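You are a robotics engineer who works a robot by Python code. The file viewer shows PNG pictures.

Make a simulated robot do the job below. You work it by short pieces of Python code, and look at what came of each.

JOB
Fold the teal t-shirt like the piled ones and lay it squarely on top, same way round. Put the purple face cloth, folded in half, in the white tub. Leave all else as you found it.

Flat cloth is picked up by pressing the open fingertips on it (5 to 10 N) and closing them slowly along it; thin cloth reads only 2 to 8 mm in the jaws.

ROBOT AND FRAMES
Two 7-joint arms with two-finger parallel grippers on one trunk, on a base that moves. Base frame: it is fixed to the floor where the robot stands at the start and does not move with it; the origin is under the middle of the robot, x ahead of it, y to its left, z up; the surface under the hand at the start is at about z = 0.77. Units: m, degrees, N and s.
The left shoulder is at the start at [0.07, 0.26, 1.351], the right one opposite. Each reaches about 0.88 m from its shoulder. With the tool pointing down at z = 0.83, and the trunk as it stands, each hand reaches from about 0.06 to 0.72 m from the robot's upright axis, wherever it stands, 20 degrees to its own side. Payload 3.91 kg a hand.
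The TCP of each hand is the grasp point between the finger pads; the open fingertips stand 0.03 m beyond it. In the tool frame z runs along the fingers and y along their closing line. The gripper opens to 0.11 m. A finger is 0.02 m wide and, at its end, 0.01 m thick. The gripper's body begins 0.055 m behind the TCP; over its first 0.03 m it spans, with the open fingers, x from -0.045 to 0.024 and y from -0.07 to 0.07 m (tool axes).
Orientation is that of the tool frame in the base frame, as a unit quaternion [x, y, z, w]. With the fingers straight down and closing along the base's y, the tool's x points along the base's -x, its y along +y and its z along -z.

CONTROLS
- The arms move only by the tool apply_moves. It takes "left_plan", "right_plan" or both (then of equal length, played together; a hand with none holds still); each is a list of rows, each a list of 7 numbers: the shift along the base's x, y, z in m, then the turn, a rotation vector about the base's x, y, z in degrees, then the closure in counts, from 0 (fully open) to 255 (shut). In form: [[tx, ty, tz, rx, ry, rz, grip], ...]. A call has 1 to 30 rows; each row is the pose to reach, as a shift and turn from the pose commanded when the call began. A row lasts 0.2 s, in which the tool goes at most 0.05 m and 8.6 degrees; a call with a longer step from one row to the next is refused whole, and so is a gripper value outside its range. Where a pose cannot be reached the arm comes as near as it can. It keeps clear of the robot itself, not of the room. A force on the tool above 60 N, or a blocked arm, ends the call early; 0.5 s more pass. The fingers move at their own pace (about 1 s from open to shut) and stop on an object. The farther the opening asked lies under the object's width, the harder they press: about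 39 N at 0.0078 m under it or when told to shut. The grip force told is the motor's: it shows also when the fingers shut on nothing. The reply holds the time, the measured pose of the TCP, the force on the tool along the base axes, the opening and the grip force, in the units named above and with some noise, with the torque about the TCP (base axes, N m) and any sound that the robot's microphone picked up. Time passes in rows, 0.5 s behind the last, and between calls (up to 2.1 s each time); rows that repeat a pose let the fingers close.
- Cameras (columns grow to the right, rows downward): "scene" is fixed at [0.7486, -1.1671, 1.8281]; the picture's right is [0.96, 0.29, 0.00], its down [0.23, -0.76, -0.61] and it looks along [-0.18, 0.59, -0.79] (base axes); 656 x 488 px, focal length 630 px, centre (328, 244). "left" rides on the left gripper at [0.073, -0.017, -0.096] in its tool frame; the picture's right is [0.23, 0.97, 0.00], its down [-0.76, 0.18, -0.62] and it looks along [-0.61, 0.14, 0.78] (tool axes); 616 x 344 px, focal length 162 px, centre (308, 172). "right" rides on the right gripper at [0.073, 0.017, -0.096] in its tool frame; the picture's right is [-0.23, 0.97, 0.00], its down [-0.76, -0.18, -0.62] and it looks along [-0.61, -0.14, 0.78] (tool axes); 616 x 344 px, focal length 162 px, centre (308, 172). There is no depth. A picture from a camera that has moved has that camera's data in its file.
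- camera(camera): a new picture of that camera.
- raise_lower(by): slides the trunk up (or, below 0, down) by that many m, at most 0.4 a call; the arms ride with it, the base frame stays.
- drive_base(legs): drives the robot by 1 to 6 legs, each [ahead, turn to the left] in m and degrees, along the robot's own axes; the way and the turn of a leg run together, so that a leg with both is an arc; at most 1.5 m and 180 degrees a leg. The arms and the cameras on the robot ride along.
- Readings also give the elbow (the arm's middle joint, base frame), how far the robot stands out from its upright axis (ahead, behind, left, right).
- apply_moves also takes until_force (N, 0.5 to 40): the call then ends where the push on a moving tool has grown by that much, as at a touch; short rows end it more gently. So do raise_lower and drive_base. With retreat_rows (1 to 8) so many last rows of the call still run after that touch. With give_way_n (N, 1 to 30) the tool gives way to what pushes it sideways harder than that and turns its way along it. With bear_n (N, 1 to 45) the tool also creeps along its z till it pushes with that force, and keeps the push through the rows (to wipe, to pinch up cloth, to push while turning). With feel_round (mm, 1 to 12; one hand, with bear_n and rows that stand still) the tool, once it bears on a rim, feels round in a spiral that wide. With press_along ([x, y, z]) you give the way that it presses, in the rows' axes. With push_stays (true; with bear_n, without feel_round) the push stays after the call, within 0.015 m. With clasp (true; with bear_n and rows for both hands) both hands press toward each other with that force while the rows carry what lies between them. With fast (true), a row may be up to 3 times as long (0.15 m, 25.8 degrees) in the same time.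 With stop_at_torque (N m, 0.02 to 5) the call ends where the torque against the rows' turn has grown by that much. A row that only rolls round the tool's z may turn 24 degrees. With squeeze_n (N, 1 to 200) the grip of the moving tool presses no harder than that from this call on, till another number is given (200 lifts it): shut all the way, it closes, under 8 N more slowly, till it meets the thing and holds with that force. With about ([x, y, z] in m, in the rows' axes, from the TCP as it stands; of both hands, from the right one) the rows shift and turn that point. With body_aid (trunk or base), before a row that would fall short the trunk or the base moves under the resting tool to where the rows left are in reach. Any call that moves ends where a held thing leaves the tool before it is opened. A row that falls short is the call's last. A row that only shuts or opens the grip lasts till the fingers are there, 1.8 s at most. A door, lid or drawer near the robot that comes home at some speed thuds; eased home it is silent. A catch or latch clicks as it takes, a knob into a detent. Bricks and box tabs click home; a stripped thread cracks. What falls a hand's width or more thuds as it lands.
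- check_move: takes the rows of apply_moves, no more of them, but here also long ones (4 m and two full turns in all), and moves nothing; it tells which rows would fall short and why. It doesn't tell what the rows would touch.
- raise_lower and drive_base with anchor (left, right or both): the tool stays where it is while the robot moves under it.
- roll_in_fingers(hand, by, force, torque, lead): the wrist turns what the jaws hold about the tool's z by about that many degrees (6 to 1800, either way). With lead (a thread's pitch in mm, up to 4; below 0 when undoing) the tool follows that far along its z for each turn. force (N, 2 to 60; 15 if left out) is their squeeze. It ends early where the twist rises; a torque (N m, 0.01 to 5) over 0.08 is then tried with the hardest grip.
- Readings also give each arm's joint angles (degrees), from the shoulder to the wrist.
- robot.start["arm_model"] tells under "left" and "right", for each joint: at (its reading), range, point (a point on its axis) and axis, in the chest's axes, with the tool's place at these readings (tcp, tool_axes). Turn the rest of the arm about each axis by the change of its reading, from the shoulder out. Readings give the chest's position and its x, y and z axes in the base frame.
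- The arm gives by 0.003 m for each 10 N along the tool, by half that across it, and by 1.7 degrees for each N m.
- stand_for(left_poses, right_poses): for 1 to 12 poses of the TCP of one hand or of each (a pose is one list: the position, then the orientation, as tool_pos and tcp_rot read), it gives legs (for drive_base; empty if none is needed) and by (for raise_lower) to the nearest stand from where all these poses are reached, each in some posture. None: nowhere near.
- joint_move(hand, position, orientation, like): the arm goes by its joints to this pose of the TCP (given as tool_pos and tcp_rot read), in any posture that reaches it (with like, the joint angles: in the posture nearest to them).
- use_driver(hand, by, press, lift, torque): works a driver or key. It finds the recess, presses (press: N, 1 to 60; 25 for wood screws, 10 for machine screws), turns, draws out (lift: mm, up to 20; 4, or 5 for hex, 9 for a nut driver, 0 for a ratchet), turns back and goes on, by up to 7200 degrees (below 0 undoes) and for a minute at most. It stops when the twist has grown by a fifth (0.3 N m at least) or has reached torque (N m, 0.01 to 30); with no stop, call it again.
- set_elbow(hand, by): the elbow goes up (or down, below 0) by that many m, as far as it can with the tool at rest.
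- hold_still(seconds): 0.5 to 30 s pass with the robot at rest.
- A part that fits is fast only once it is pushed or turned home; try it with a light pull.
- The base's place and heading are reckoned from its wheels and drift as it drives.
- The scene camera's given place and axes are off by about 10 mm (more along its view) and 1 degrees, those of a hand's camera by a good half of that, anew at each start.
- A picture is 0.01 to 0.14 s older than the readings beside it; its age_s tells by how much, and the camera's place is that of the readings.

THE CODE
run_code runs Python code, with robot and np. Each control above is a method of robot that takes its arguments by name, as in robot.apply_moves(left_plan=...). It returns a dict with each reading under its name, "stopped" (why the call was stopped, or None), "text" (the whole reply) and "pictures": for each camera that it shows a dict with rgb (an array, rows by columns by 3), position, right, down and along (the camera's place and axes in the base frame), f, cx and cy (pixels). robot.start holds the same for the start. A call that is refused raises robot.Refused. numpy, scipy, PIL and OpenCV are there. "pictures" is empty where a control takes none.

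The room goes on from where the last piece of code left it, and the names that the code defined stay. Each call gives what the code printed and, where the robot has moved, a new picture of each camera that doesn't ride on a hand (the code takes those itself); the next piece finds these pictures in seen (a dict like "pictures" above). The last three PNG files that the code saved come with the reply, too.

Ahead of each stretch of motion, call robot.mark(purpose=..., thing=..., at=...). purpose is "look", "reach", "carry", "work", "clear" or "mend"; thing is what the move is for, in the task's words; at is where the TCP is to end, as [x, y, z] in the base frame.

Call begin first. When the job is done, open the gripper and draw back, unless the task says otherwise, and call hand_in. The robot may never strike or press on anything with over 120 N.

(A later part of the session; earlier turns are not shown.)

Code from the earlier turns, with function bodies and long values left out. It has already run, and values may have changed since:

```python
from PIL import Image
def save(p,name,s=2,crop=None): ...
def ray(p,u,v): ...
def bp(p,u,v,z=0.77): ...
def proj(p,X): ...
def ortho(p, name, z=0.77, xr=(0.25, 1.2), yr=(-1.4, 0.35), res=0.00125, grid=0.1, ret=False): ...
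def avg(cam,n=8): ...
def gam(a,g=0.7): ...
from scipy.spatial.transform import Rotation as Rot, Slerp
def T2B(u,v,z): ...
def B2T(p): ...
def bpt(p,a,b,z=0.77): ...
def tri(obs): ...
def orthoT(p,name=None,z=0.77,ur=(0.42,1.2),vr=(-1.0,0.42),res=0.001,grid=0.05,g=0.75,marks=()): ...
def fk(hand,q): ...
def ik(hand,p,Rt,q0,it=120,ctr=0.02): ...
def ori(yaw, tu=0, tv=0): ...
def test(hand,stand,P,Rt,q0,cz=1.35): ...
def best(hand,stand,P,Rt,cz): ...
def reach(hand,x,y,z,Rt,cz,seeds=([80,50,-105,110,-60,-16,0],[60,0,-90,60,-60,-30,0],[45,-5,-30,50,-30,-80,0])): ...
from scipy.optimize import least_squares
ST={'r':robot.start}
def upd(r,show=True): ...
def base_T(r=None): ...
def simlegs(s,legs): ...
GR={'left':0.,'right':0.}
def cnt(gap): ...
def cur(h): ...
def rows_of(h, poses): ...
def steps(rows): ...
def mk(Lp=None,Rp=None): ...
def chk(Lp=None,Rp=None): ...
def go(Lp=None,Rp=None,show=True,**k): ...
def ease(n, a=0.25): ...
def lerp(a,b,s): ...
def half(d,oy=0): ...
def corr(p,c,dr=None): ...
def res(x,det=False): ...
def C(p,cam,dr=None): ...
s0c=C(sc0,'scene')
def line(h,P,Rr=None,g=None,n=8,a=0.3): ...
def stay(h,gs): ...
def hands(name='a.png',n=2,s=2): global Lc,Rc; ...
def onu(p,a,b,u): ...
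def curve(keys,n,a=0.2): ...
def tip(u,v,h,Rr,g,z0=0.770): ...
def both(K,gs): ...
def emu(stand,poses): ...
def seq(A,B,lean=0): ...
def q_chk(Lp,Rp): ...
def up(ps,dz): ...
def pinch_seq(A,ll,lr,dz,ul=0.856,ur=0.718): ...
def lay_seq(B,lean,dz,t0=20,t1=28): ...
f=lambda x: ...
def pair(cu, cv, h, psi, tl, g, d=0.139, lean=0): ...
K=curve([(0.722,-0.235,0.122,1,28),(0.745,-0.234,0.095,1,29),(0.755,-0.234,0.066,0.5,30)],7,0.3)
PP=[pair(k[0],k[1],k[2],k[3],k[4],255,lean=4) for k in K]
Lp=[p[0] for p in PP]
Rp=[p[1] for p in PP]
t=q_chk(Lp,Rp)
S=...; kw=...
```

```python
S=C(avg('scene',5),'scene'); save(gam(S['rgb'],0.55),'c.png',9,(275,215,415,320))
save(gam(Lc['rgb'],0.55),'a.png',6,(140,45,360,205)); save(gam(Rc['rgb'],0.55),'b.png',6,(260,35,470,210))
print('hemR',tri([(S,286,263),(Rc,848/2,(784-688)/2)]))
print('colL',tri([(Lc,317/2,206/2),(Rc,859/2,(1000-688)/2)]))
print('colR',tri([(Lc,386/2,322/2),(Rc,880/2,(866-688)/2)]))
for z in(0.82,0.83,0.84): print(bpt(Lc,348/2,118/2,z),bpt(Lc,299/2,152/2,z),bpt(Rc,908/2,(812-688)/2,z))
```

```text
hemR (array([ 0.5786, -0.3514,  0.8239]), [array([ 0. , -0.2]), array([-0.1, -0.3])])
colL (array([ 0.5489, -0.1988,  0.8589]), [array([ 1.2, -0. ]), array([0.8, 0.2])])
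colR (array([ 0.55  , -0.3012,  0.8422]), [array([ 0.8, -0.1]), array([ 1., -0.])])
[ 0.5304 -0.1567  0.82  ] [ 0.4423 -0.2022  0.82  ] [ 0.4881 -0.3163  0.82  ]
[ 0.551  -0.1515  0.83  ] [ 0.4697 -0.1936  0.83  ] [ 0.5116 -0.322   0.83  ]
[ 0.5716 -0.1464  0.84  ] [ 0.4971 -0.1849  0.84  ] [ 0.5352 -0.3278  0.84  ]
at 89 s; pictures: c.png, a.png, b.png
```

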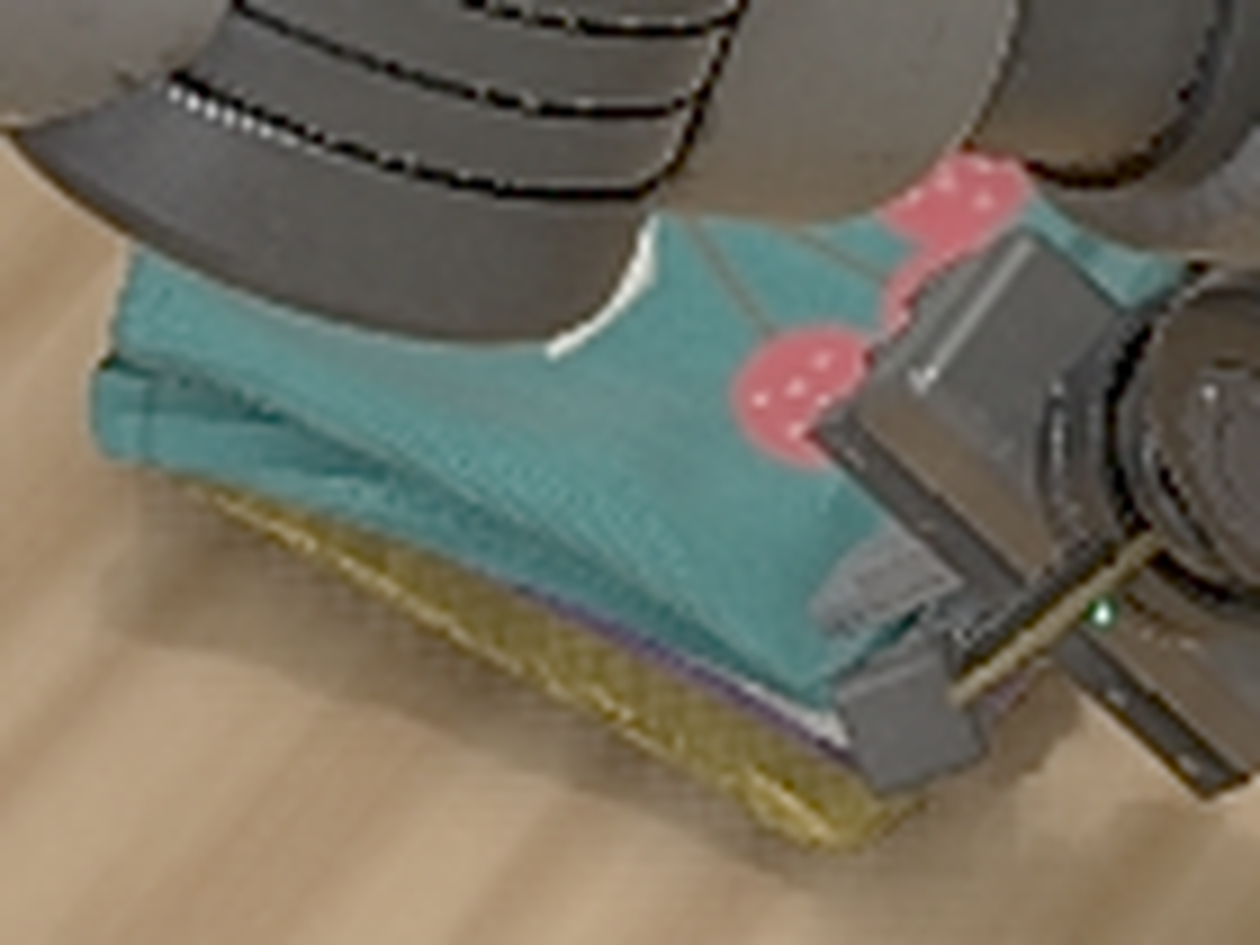

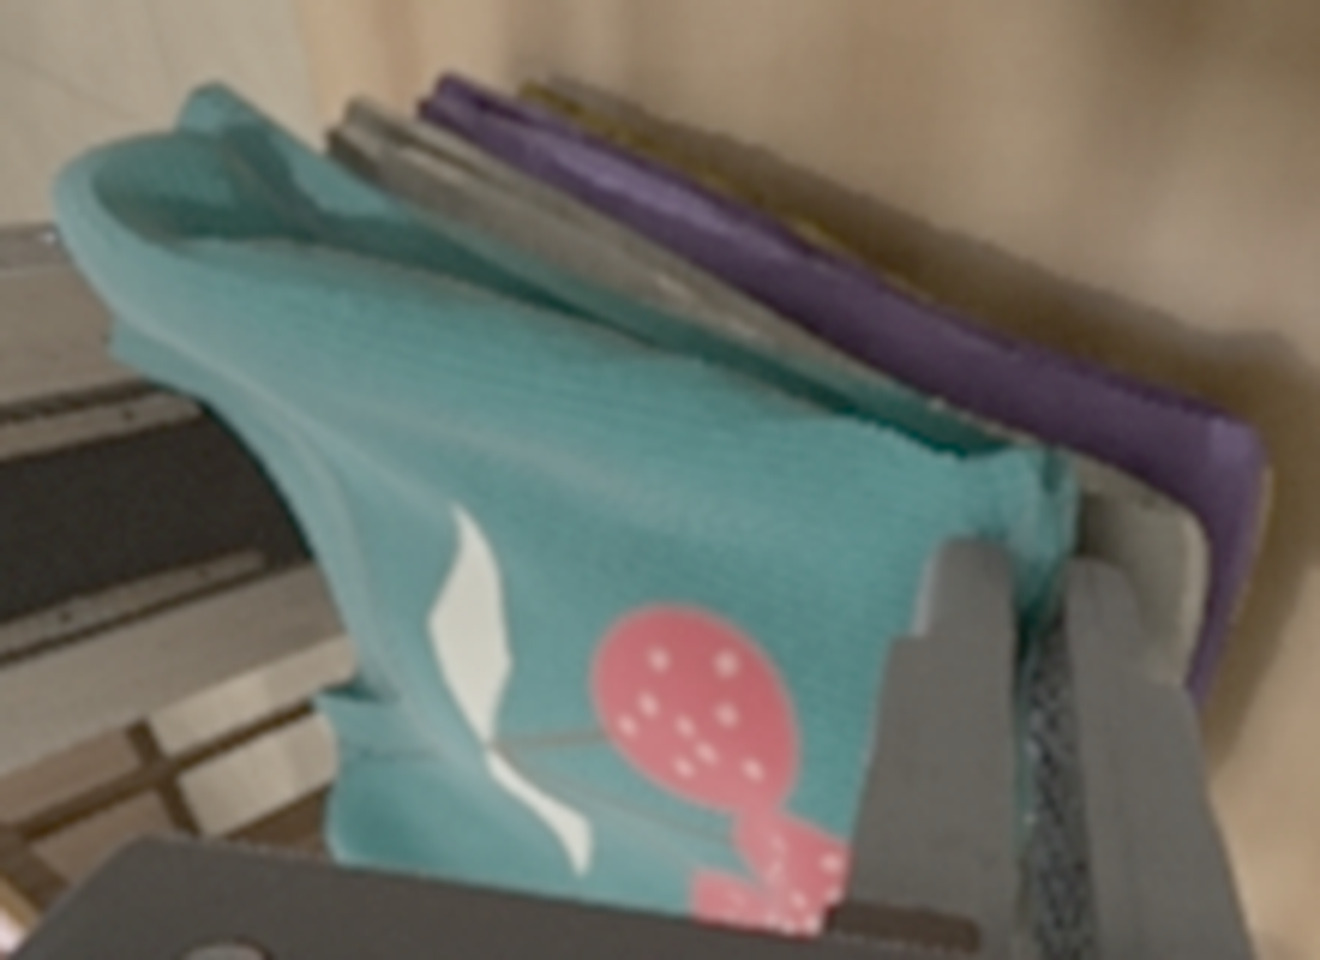

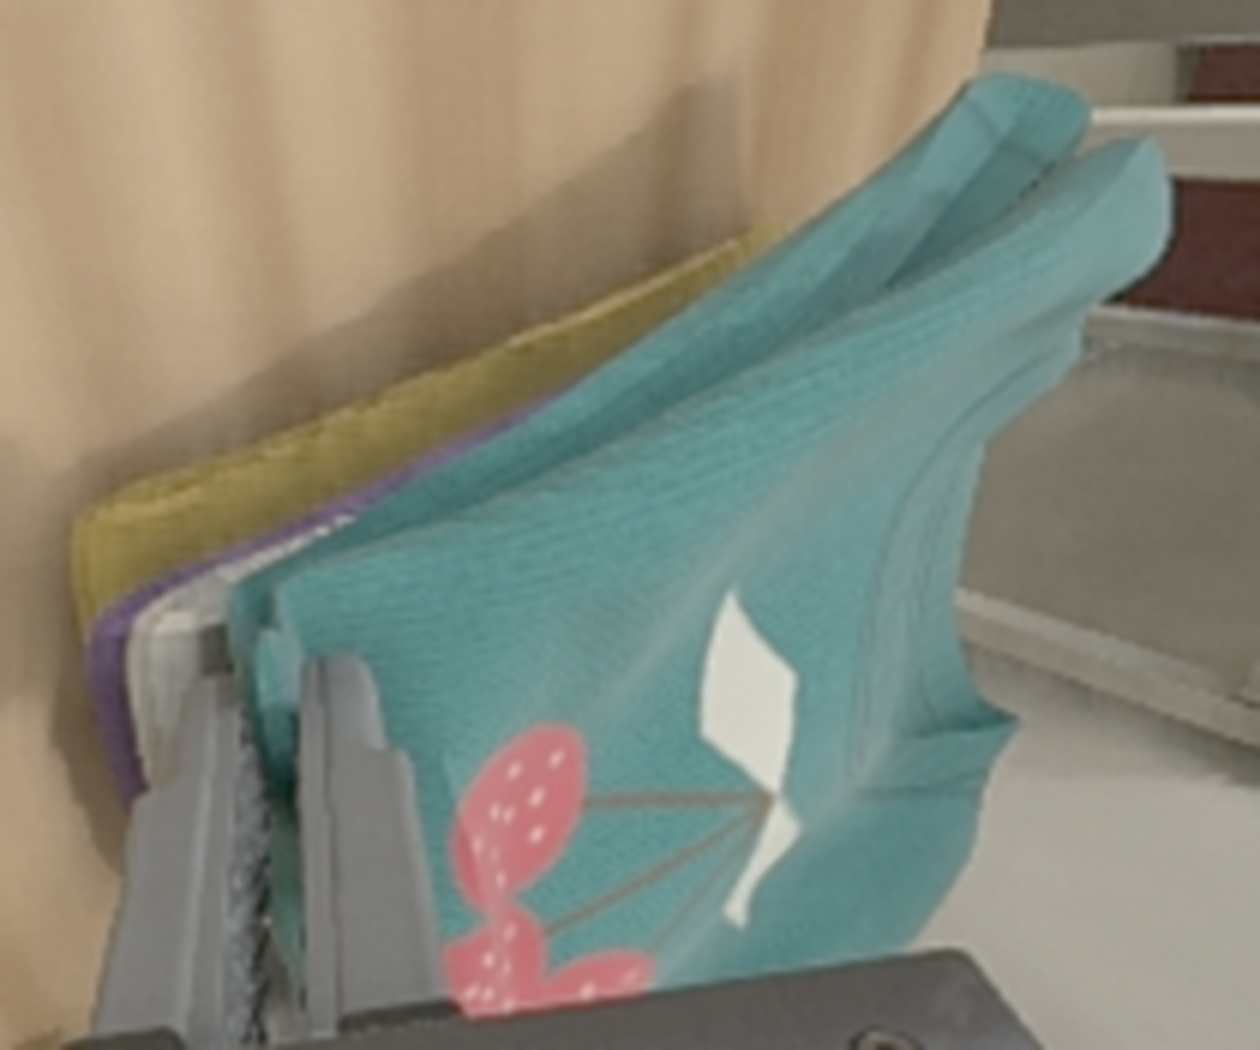

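```python
g=cnt(0.032)
Ka=[(0.755,-0.234,0.073,0.5,30,255),(0.756,-0.233,0.076,-0.8,30,255),(0.758,-0.232,0.076,-2.2,30,255),(0.758,-0.232,0.075,-2.6,30,255)]
Kb=[(0.758,-0.232,0.078,-2.6,30,g),(0.758,-0.232,0.080,-2.6,30,g),(0.759,-0.232,0.080,-2.6,30,g),(0.765,-0.232,0.082,-2.6,30,g),(0.775,-0.232,0.087,-2.6,28,g),(0.785,-0.232,0.097,-2.5,25,g),(0.792,-0.232,0.113,-2,21,g),(0.795,-0.232,0.135,-1,16,g),(0.794,-0.232,0.16,0,10,g),(0.79,-0.232,0.18,0,5,g),(0.788,-0.232,0.19,0,2,g)]
def pp(K): 
    PP=[pair(k[0],k[1],k[2],k[3],k[4],k[5],lean=4) for k in K]; return [p[0] for p in PP],[p[1] for p in PP]
t=q_chk(*pp(Ka+Kb)); print(t)
if 'every row' in t:
    go(*pp(Ka),show=False)
    robot.mark(purpose='clear',thing='teal t-shirt',at=T2B(0.79,-0.16,0.99).tolist())
    go(*pp(Kb))
    hands(n=3); S=C(avg('scene',3),'scene')
    kw=dict(z=0.84,ur=(0.45,0.85),vr=(-0.42,-0.06),res=0.0007,grid=0.02,g=0.7)
    Image.fromarray(np.hstack([orthoT(Lc,**kw),orthoT(Rc,**kw),orthoT(S,**kw)])).save('b.png')
```

```text
every row is in reach
t=93.2 stop=None
 l T=[0.7905, -0.1603, 0.9883] F=[0.1, 0.1, -0.4] gap=0.0324 gf=0.0 q=[91, 19, -114, 97, -63, 1, 67]
 r T=[0.7895, -0.3039, 0.9884] F=[-0.1, -0.3, -0.5] gap=0.0318 gf=0.0 q=[91, 0, -114, 91, -62, 1, 101]
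  > left joints allow a turn about the tool's z of: [250.0, -110.0]
  > right joints allow a turn about the tool's z of: [80.0, -290.0]
at 93 s; pictures: scene, a.png, b.png
```

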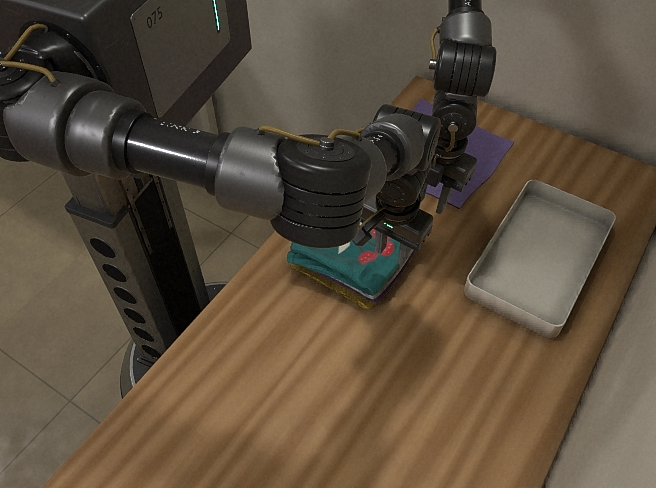

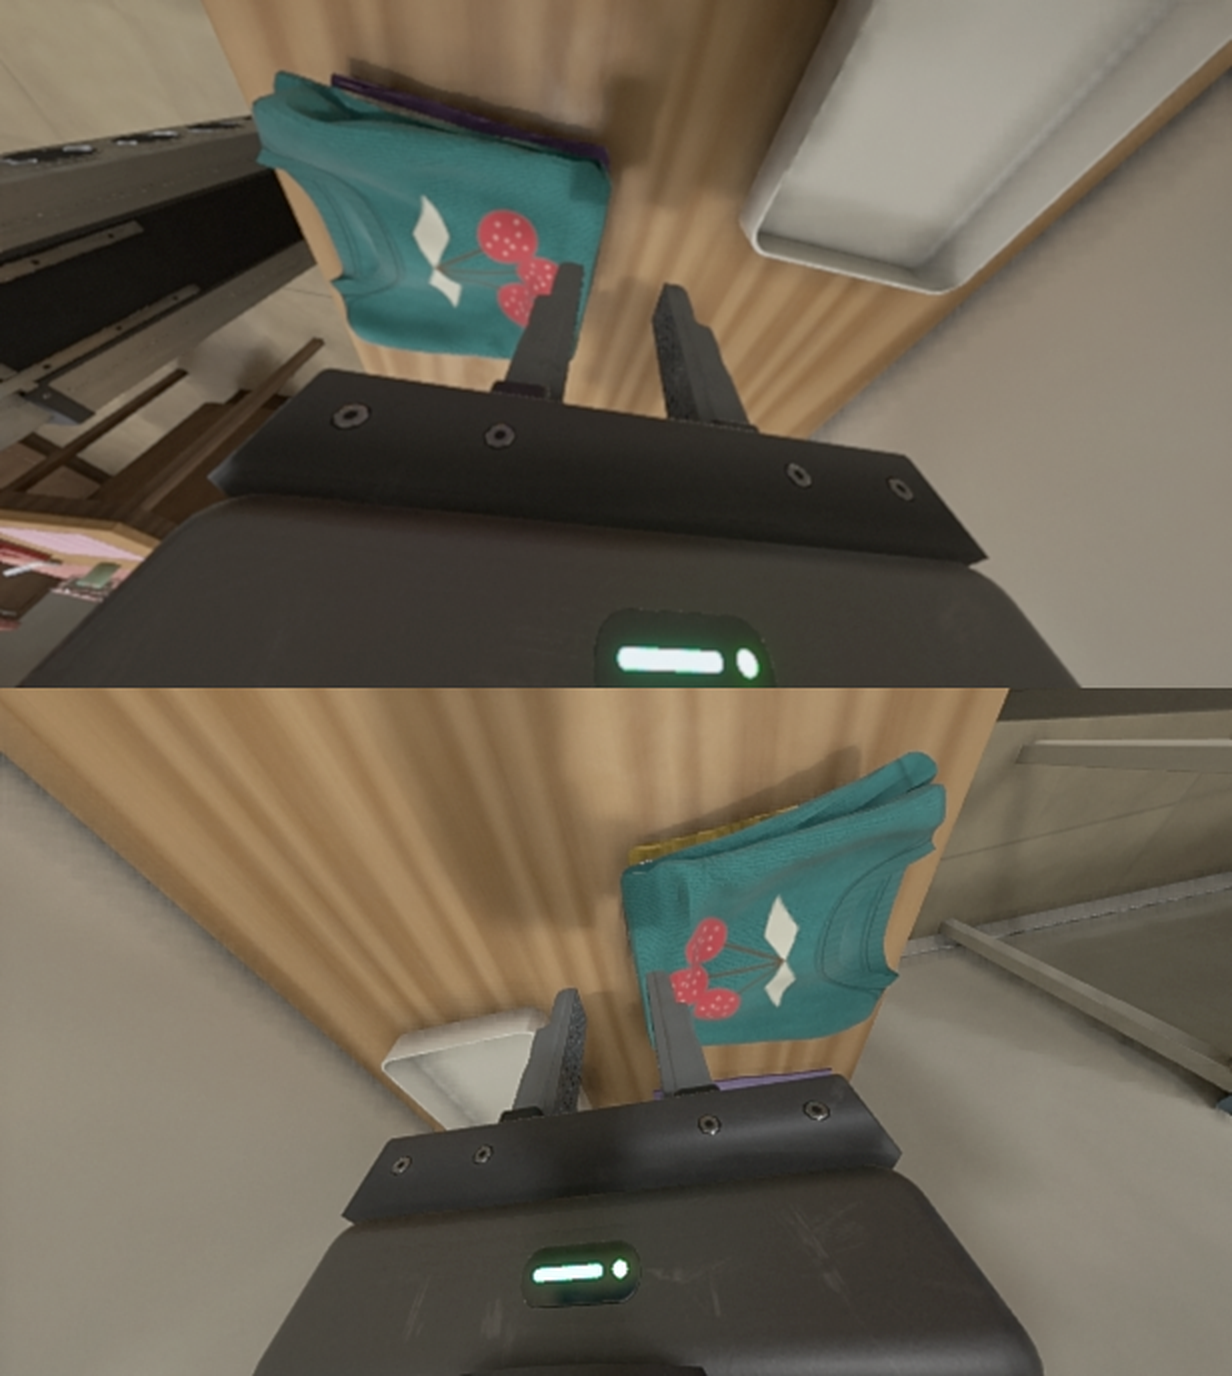

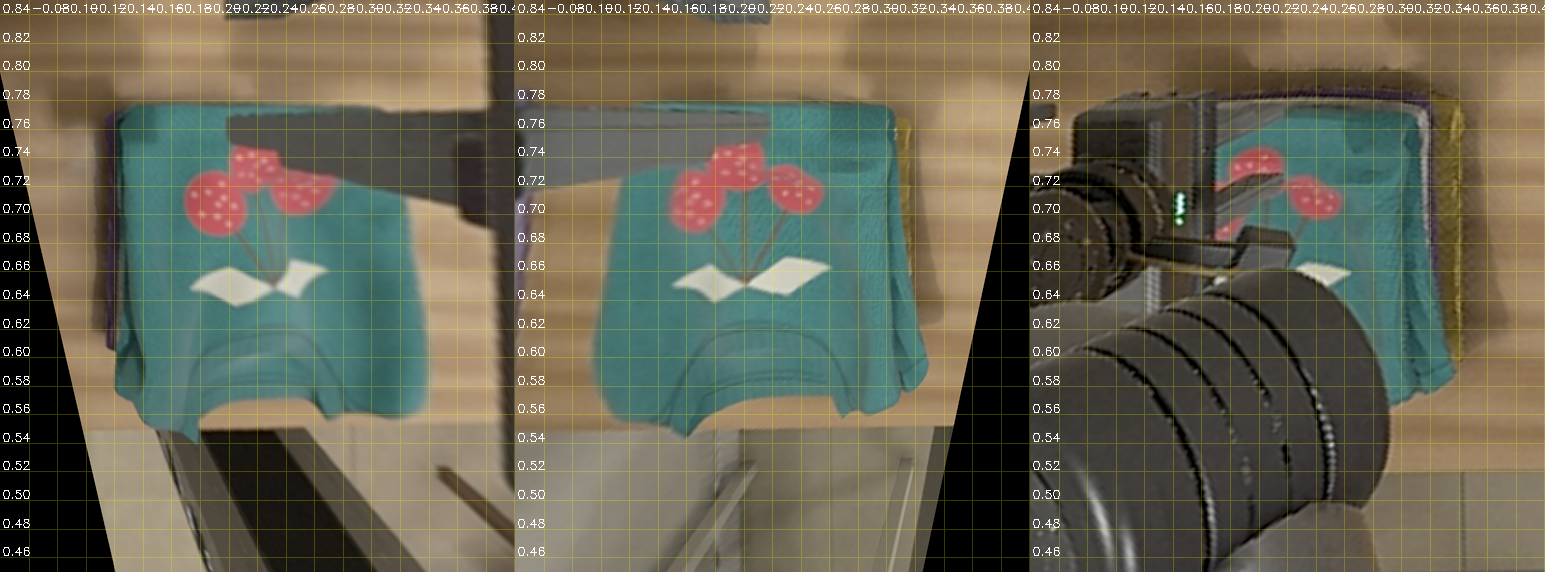

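```python
hands(n=5)
save(gam(Lc['rgb'],0.55),'a.png',6.5,(115,25,320,190)); save(gam(Rc['rgb'],0.55),'b.png',6.5,(300,22,490,190))
for nm,a,b in (('stem',(437,268),(783,961)),('leafL',(424,195),(779,1007)),('leafR',(459,307),(778,896)),('colR',(331,280),(935,848)),('colL',(258,160),(899,977)),('cherryL',(507,236),(716,1003))):
    print(nm,tri([(Lc,a[0]/2,a[1]/2),(Rc,b[0]/2,(b[1]-688)/2)]))
```

```text
stem (array([ 0.6622, -0.2363,  0.8611]), [array([ 0.5, -0. ]), array([0.5, 0. ])])
leafL (array([ 0.6581, -0.1847,  0.8569]), [array([ 0.2, -0. ]), array([0.1, 0. ])])
leafR (array([ 0.6666, -0.2834,  0.8455]), [array([-0.4,  0. ]), array([-0.5,  0. ])])
colR (array([ 0.5558, -0.2886,  0.8379]), [array([ 0.2, -0. ]), array([ 0.2, -0. ])])
colL (array([ 0.5553, -0.1895,  0.8535]), [array([0.8, 0. ]), array([0.5, 0.1])])
cherryL (array([ 0.7126, -0.2011,  0.8541]), [array([1. , 0.1]), array([ 0.7, -0. ])])
at 93 s; pictures: a.png, b.png
```

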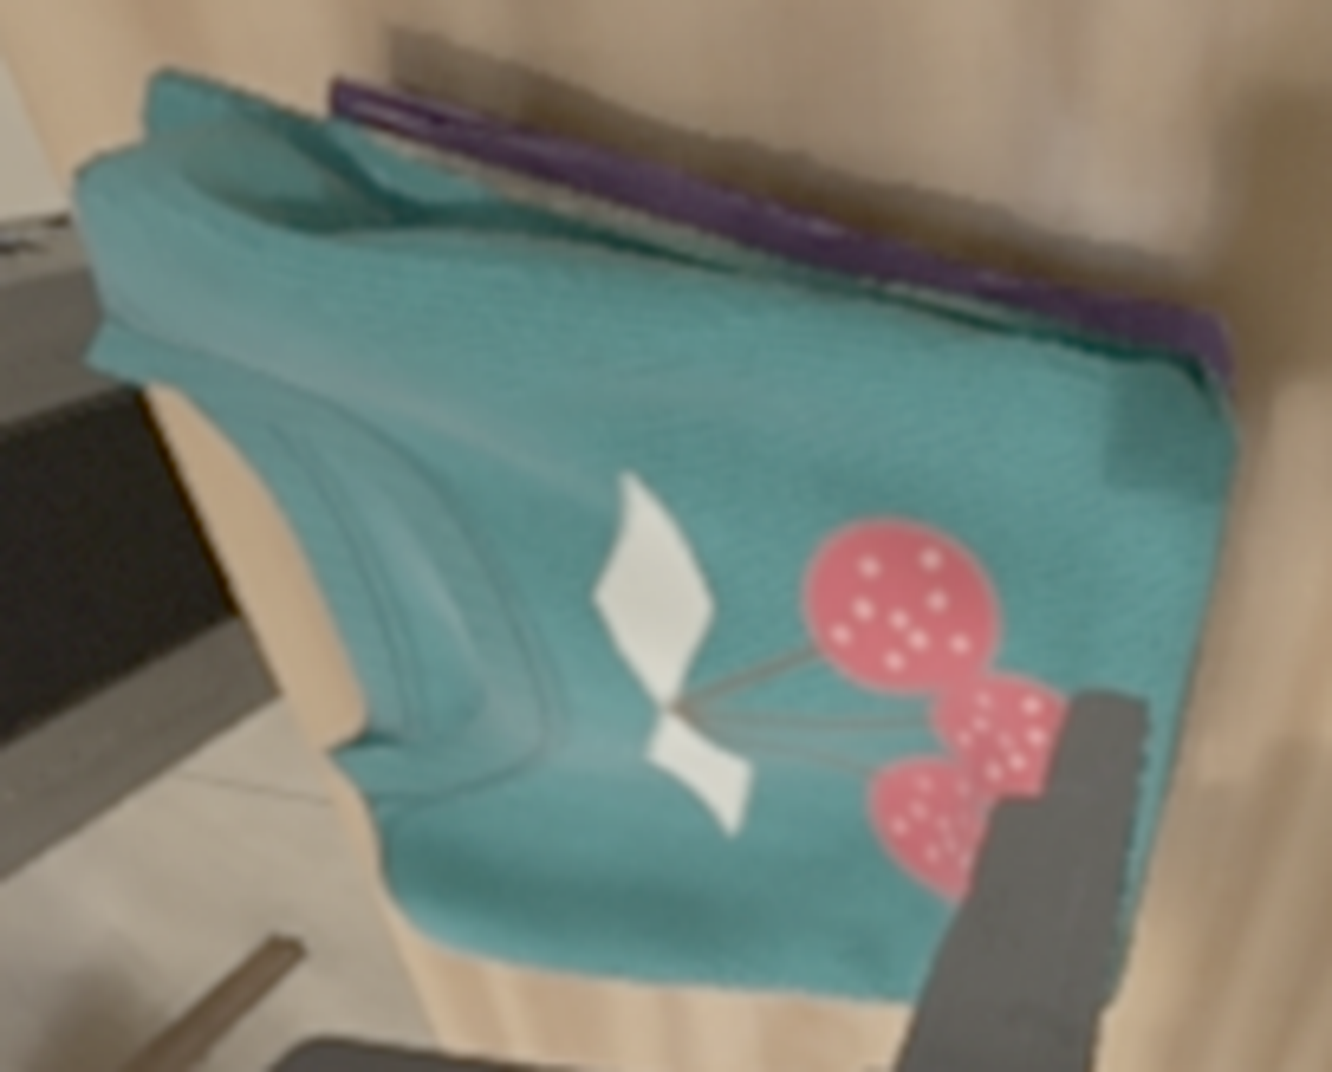

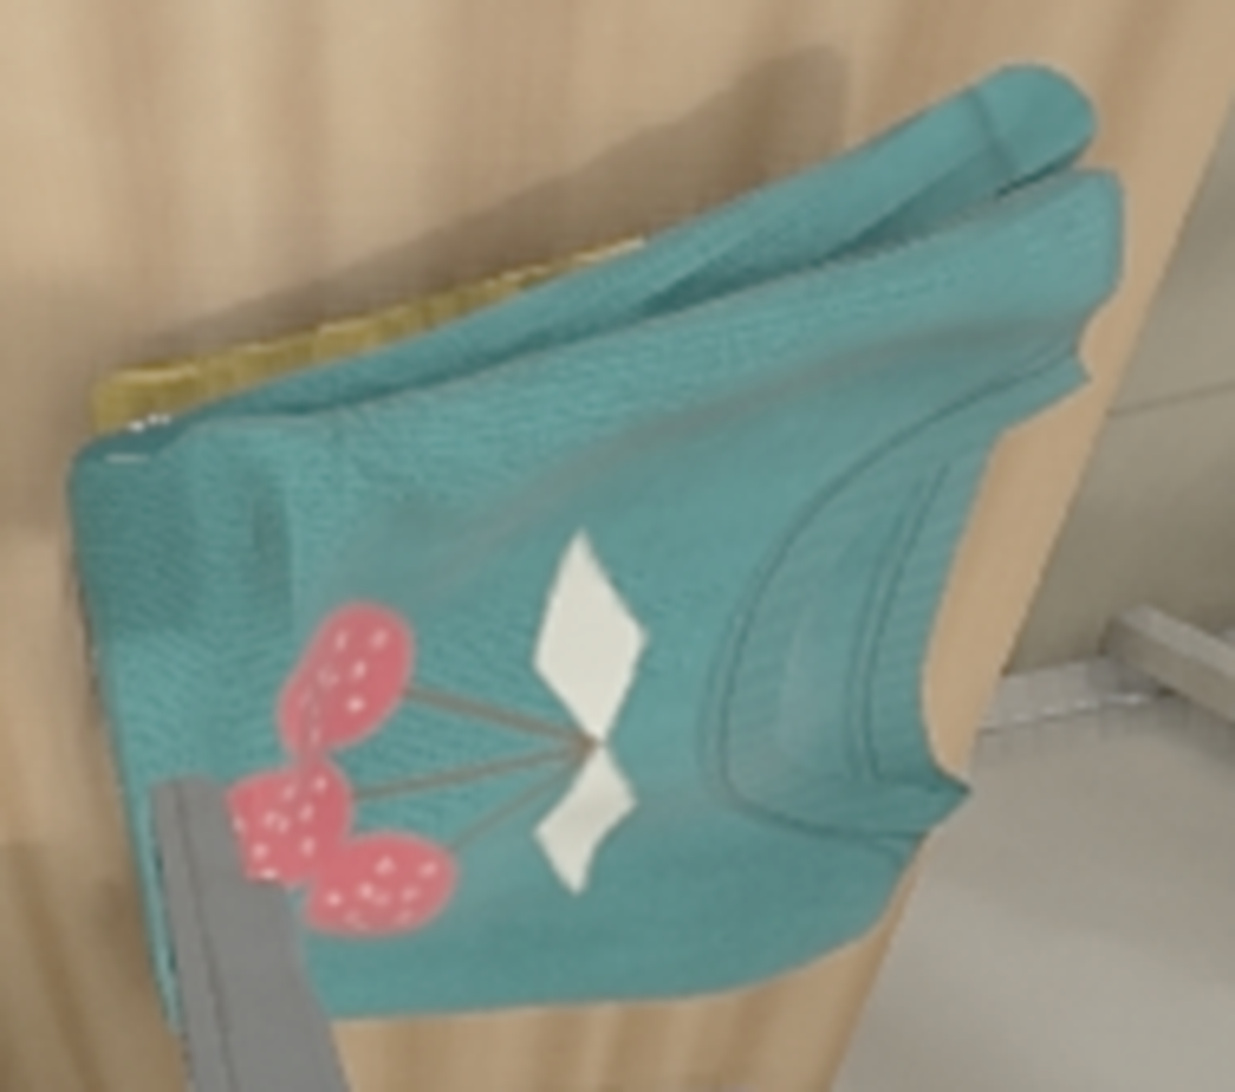

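```python
r=ST['r']; b=base_T(); print(b,r['stands out'])
def relb(P,b): 
    return np.round(Rot.from_euler('z',-b[2],degrees=True).apply([P[0]-b[0],P[1]-b[1],P[2]]),3)
for k in('left_elbow','right_elbow','left_tool_pos','right_tool_pos'): print(k,relb(B2T(r[k]),b))
# tub rim: near right corner and far right corner
print(tri([(s0c,1028/2.2,618/2.2),(Lc,757/2,246/2),(Rc,549/2,(1022-688)/2)]))
print(tri([(s0c,1232/2.2,716/2.2),(Lc,938/2,294/2),(Rc,383/2,(1065-688)/2)]))
Image.fromarray(np.hstack([orthoT(s0c,z=0.772,ur=(0.45,1.15),vr=(-0.25,0.45),res=0.001),orthoT(s0c,z=0.828,ur=(0.45,1.15),vr=(-0.25,0.45),res=0.001)])).save('a.png')
for stand in ((0.36,-0.27,45),(0.36,-0.24,42),(0.37,-0.22,38)):
  for cz in (1.35,1.27):
    print(stand,cz)
    print(' ',test('left',stand,(0.662,0.272,0.802),ori(270),[75,10,-115,60,-60,0,20],cz),test('right',stand,(0.65,0.045,0.802),ori(90),[65,-5,-110,70,-65,-17,120],cz))
    print(' ',test('left',stand,(0.70,0.22,0.98),ori(270),[85,15,-115,80,-60,0,20],cz))
```

```text
[ 0.31689213 -0.39026916 10.1       ] [0.57, 0.28, 0.43, 0.33]
left_elbow [0.44  0.362 1.35 ]
right_elbow [ 0.453 -0.232  1.348]
left_tool_pos [0.507 0.143 0.988]
right_tool_pos [0.48  0.002 0.988]
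(array([ 0.8955, -0.1784,  0.8105]), [array([-0.6,  0.3]), array([-6.6, -2.4]), array([-4.8,  3. ])])
(array([ 1.085 , -0.1774,  0.818 ]), [array([-1. ,  0.1]), array([ 2. , -0.1]), array([-0. , -0.4])])
(0.36, -0.27, 45) 1.35
  (array([ 63.,   4., -95.,  30., -63.,  -8., -19.]), np.float64(0.0), array([0.47, 0.2 , 1.18])) (array([ 57.,  -4., -97.,  65., -71., -28., 111.]), np.float64(0.0), array([ 0.77, -0.14,  1.14]))
  (array([  89.,    7., -112.,   70.,  -68.,    6.,   19.]), np.float64(0.0), array([0.48, 0.24, 1.33]))
(0.36, -0.27, 45) 1.27
  (array([  74.,   11., -104.,   55.,  -67.,   -3.,   -0.]), np.float64(0.0), array([0.45, 0.25, 1.16])) (array([  72.,   -4., -107.,   82.,  -72.,  -16.,  131.]), np.float64(0.0), array([ 0.8 , -0.11,  1.14]))
  (array([ 100.,    8., -116.,   77.,  -68.,   15.,   25.]), np.float64(0.0), array([0.47, 0.25, 1.32]))
(0.36, -0.24, 42) 1.35
  (array([ 62.,  12., -95.,  49., -64., -13.,  -7.]), np.float64(0.0), array([0.45, 0.26, 1.17])) (array([ 57.,  -4., -99.,  70., -71., -29., 114.]), np.float64(0.0), array([ 0.78, -0.14,  1.14]))
  (array([  89.,   10., -113.,   79.,  -68.,    4.,   28.]), np.float64(0.0), array([0.49, 0.28, 1.33]))
(0.36, -0.24, 42) 1.27
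  (array([  75.,   16., -105.,   67.,  -67.,   -6.,   10.]), np.float64(0.0), array([0.45, 0.3 , 1.16])) (array([  72.,   -4., -108.,   86.,  -72.,  -17.,  133.]), np.float64(0.0), array([ 0.81, -0.11,  1.14]))
  (array([ 101.,   11., -115.,   86.,  -68.,   12.,   33.]), np.float64(0.0), array([0.48, 0.28, 1.33]))
(0.37, -0.22, 38) 1.35
  (array([ 62.,  20., -96.,  64., -64., -16.,   3.]), np.float64(0.0), array([0.46, 0.31, 1.17])) (array([  56.,   -6., -100.,   71.,  -72.,  -30.,  114.]), np.float64(0.0), array([ 0.78, -0.14,  1.14]))
  (array([  90.,   16., -113.,   90.,  -67.,   -0.,   36.]), np.float64(0.0), array([0.51, 0.32, 1.34]))
(0.37, -0.22, 38) 1.27
  (array([  75.,   23., -106.,   79.,  -66.,  -10.,   18.]), np.float64(0.0), array([0.46, 0.34, 1.17])) (array([  71.,   -7., -109.,   87.,  -72.,  -18.,  133.]), np.float64(0.0), array([ 0.81, -0.11,  1.14]))
  (array([ 101.,   17., -115.,   96.,  -67.,    9.,   41.]), np.float64(0.0), array([0.5 , 0.32, 1.33]))
at 93 s; pictures: a.png
```

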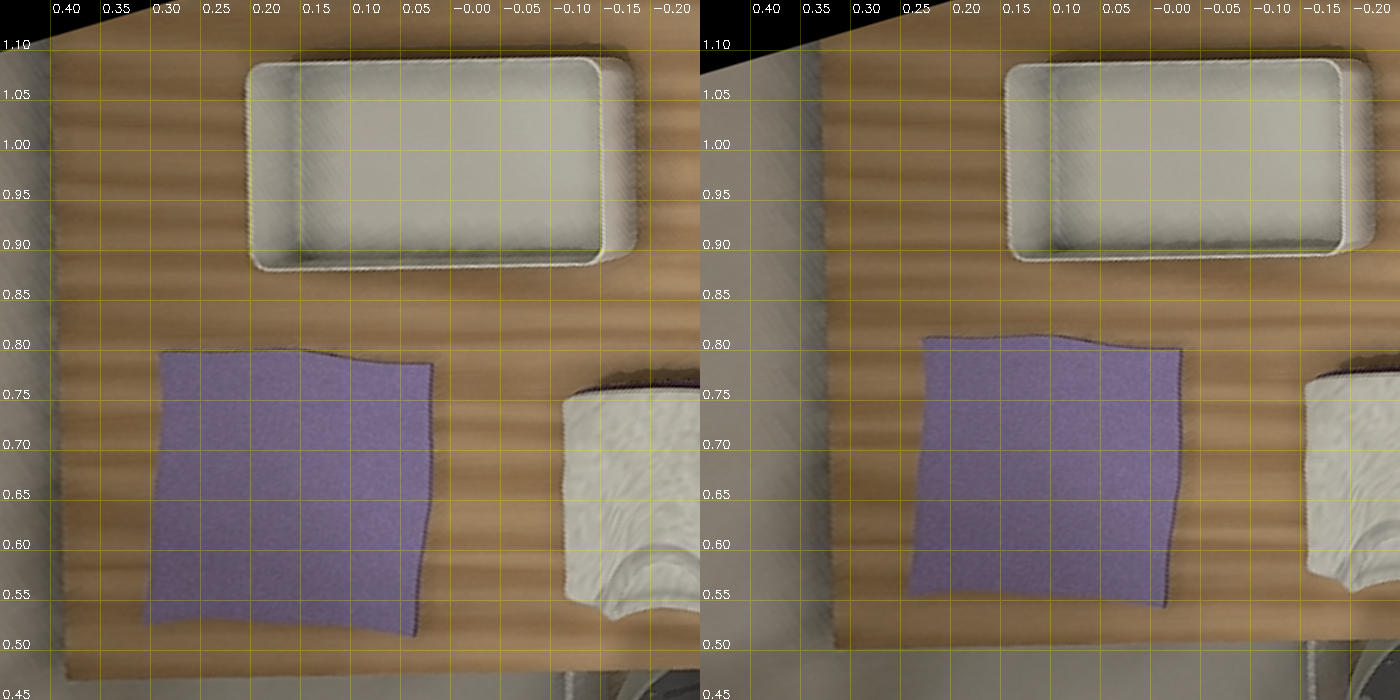

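```python
print([np.round(bp(s0c,a,b,0.28)[:2],3) for a,b in ((152,232),(188,238),(214,192))])
s0=base_T(); goal=np.array([0.362,-0.275,44])
f=lambda x:(simlegs(s0,[[0.0,x[0]],[x[1],x[2]]])-goal)*[1,1,0.01]
x_=least_squares(f,[80,0.12,-45]).x; legs=[[0.0,float(round(x_[0],1))],[float(round(x_[1],3)),float(round(x_[2],1))]]; print(s0,legs)
robot.mark(purpose='reach',thing='purple face cloth',at=T2B(0.662,0.27,0.802).tolist())
r=upd(robot.drive_base(legs=legs)); print(base_T(),B2T(r['left_elbow']))
hands(n=3); S=C(avg('scene',4),'scene')
kw=dict(z=0.772,ur=(0.44,0.92),vr=(-0.05,0.44),res=0.001,grid=0.05,g=0.7)
Image.fromarray(np.hstack([orthoT(Lc,**kw),orthoT(Rc,**kw),orthoT(s0c,**kw)])).save('b.png')
```

```text
[array([-0.158, -0.152]), array([-0.038, -0.139]), array([-0.041,  0.067])]
[ 0.31689213 -0.39026916 10.1       ] [[0.0, 83.2], [0.128, -49.3]]
t=99.5 stop=None
 l T=[0.6334, 0.1784, 0.9885] F=[-0.0, -0.3, -0.2] gap=0.0324 gf=0.1 q=[91, 19, -114, 97, -63, 2, 67]
 r T=[0.7121, 0.0571, 0.9879] F=[-0.0, 0.1, -0.2] gap=0.0318 gf=0.2 q=[91, 0, -114, 91, -62, 1, 100]
[ 0.36798038 -0.26979829 43.5       ] [0.4356715  0.28966591 1.35      ]
at 99 s; pictures: scene, a.png, b.png
```

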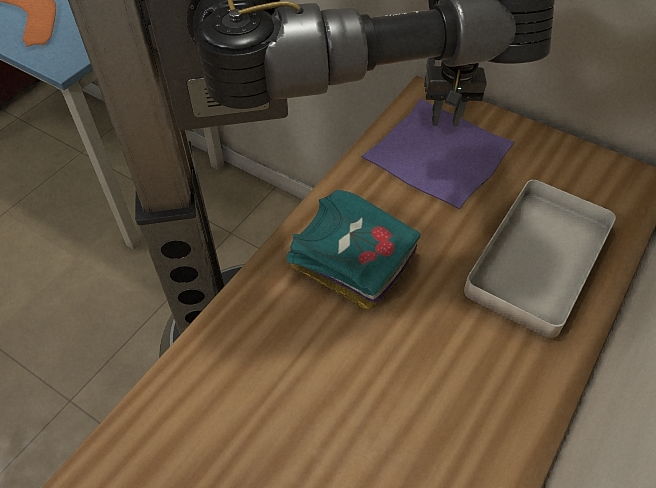

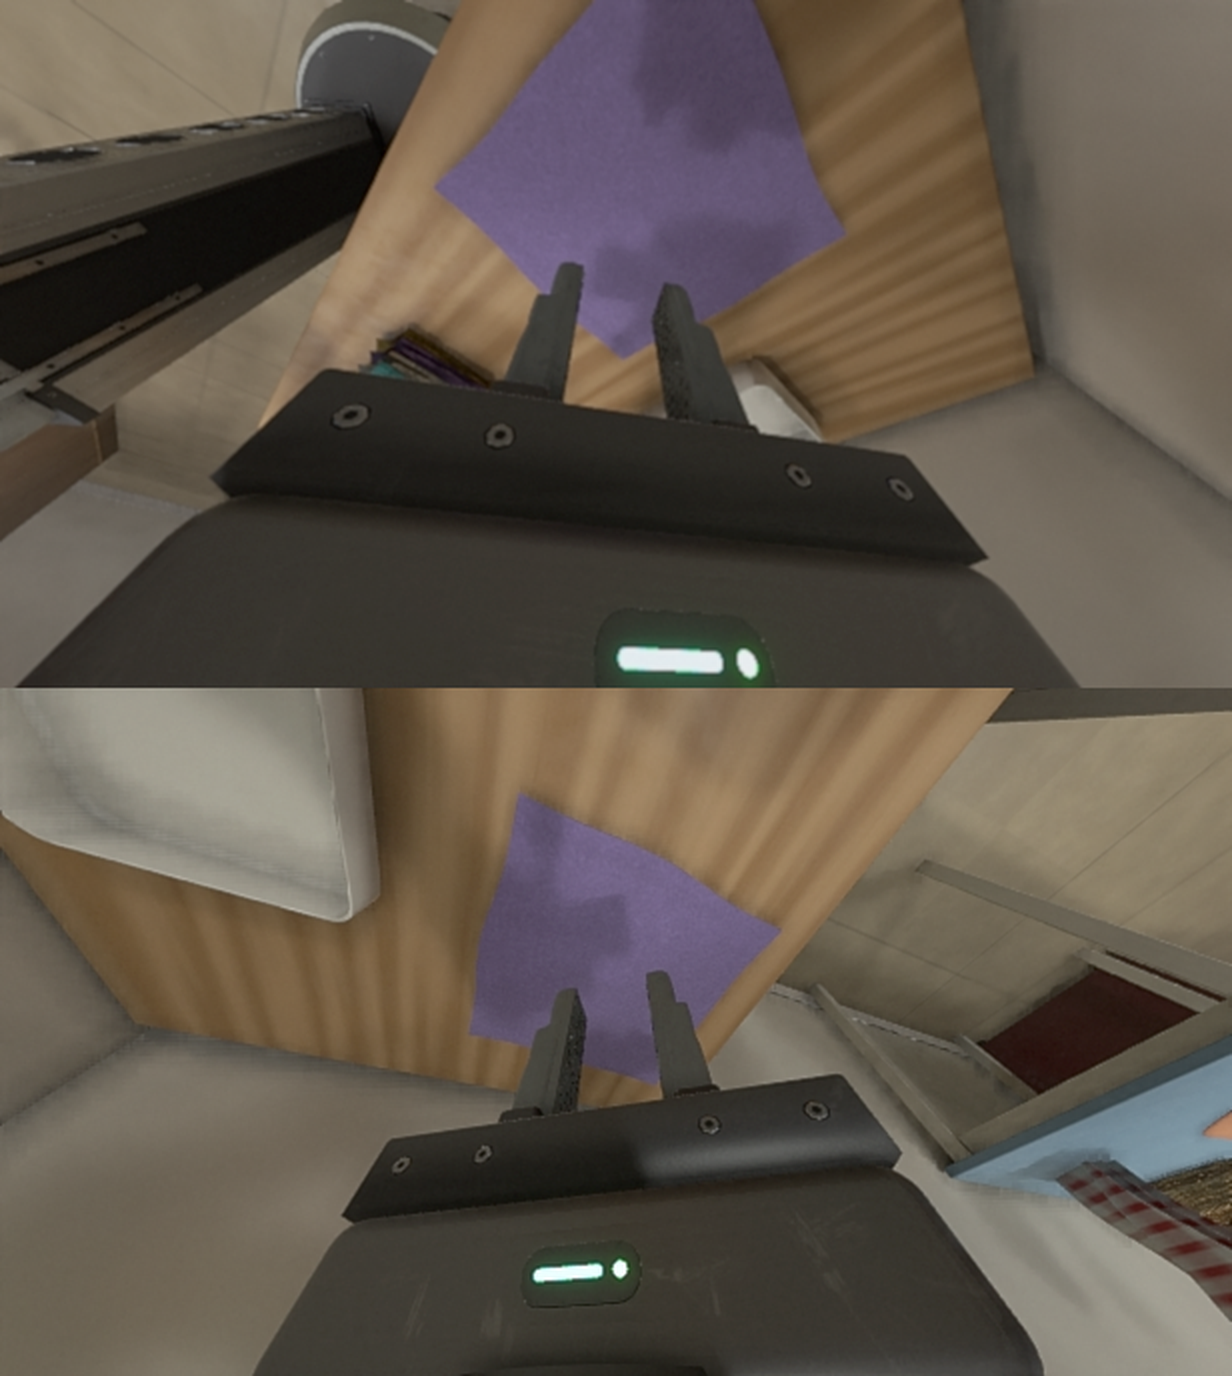

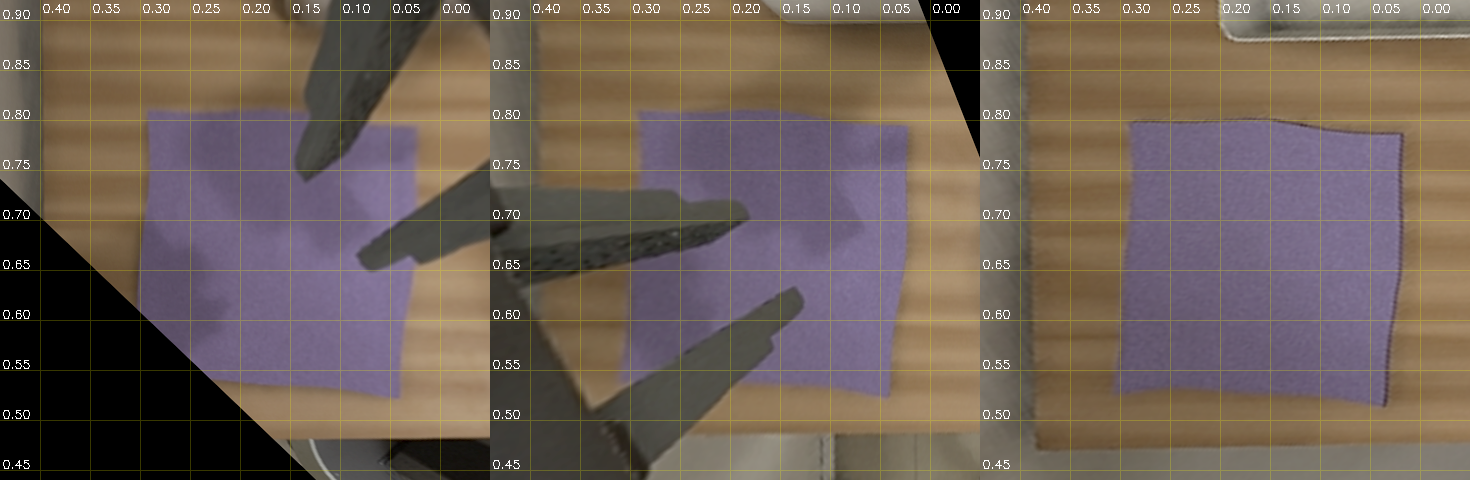

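```python
save(gam(S['rgb'],0.6),'c.png',7,(275,175,435,320))
g=cnt(0.045)
def reachpath(h,P,Rr,g,n=14):
    p0,R_=cur(h); p0=B2T(p0); sl=Slerp([0,1],Rot.concatenate([R_,Rr])); out=[]
    for s in ease(n,0.3):
        a=1-(1-min(1,s/0.85))**2
        out.append((lerp(p0,P,np.array([a,a,s])),sl(min(a,1.)),GR[h]+(g-GR[h])*a))
    return out
Lp=reachpath('left',(0.675,0.271,0.809),ori(267),g); Rp=reachpath('right',(0.661,0.050,0.809),ori(87),g)
c=chk(Lp,Rp)
if 'every row' in c['text']:
    robot.mark(purpose='reach',thing='purple face cloth',at=T2B(0.675,0.271,0.802).tolist())
    r=go(Lp,Rp); print(B2T(r['left_elbow']))
    hands(n=2)
    kw=dict(z=0.772,ur=(0.48,0.86),vr=(-0.02,0.36),res=0.0006,grid=0.02,g=0.7,marks=[(0.675,0.271),(0.661,0.05)])
    Image.fromarray(np.hstack([orthoT(Lc,**kw),orthoT(Rc,**kw)])).save('b.png')
```

```text
{'left_plan': (14, (np.float64(0.0228), np.float64(5.95))), 'right_plan': (14, (np.float64(0.018), np.float64(5.94)))}
every row is in reach
t=102.8 stop=None
 l T=[0.6756, 0.2705, 0.8089] F=[0.2, -0.3, 0.5] gap=0.0448 gf=0.1 q=[71, 4, -125, 42, -50, 12, 1]
 r T=[0.6618, 0.0496, 0.8087] F=[0.2, 0.3, -0.2] gap=0.0428 gf=0.1 q=[68, -10, -120, 66, -58, -10, 126]
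  > left joints allow a turn about the tool's z of: [190.0, -360.0]
  > right joints allow a turn about the tool's z of: [100.0, -310.0]
[0.49028149 0.21093378 1.214     ]
at 103 s; pictures: scene, c.png, a.png, b.png
```

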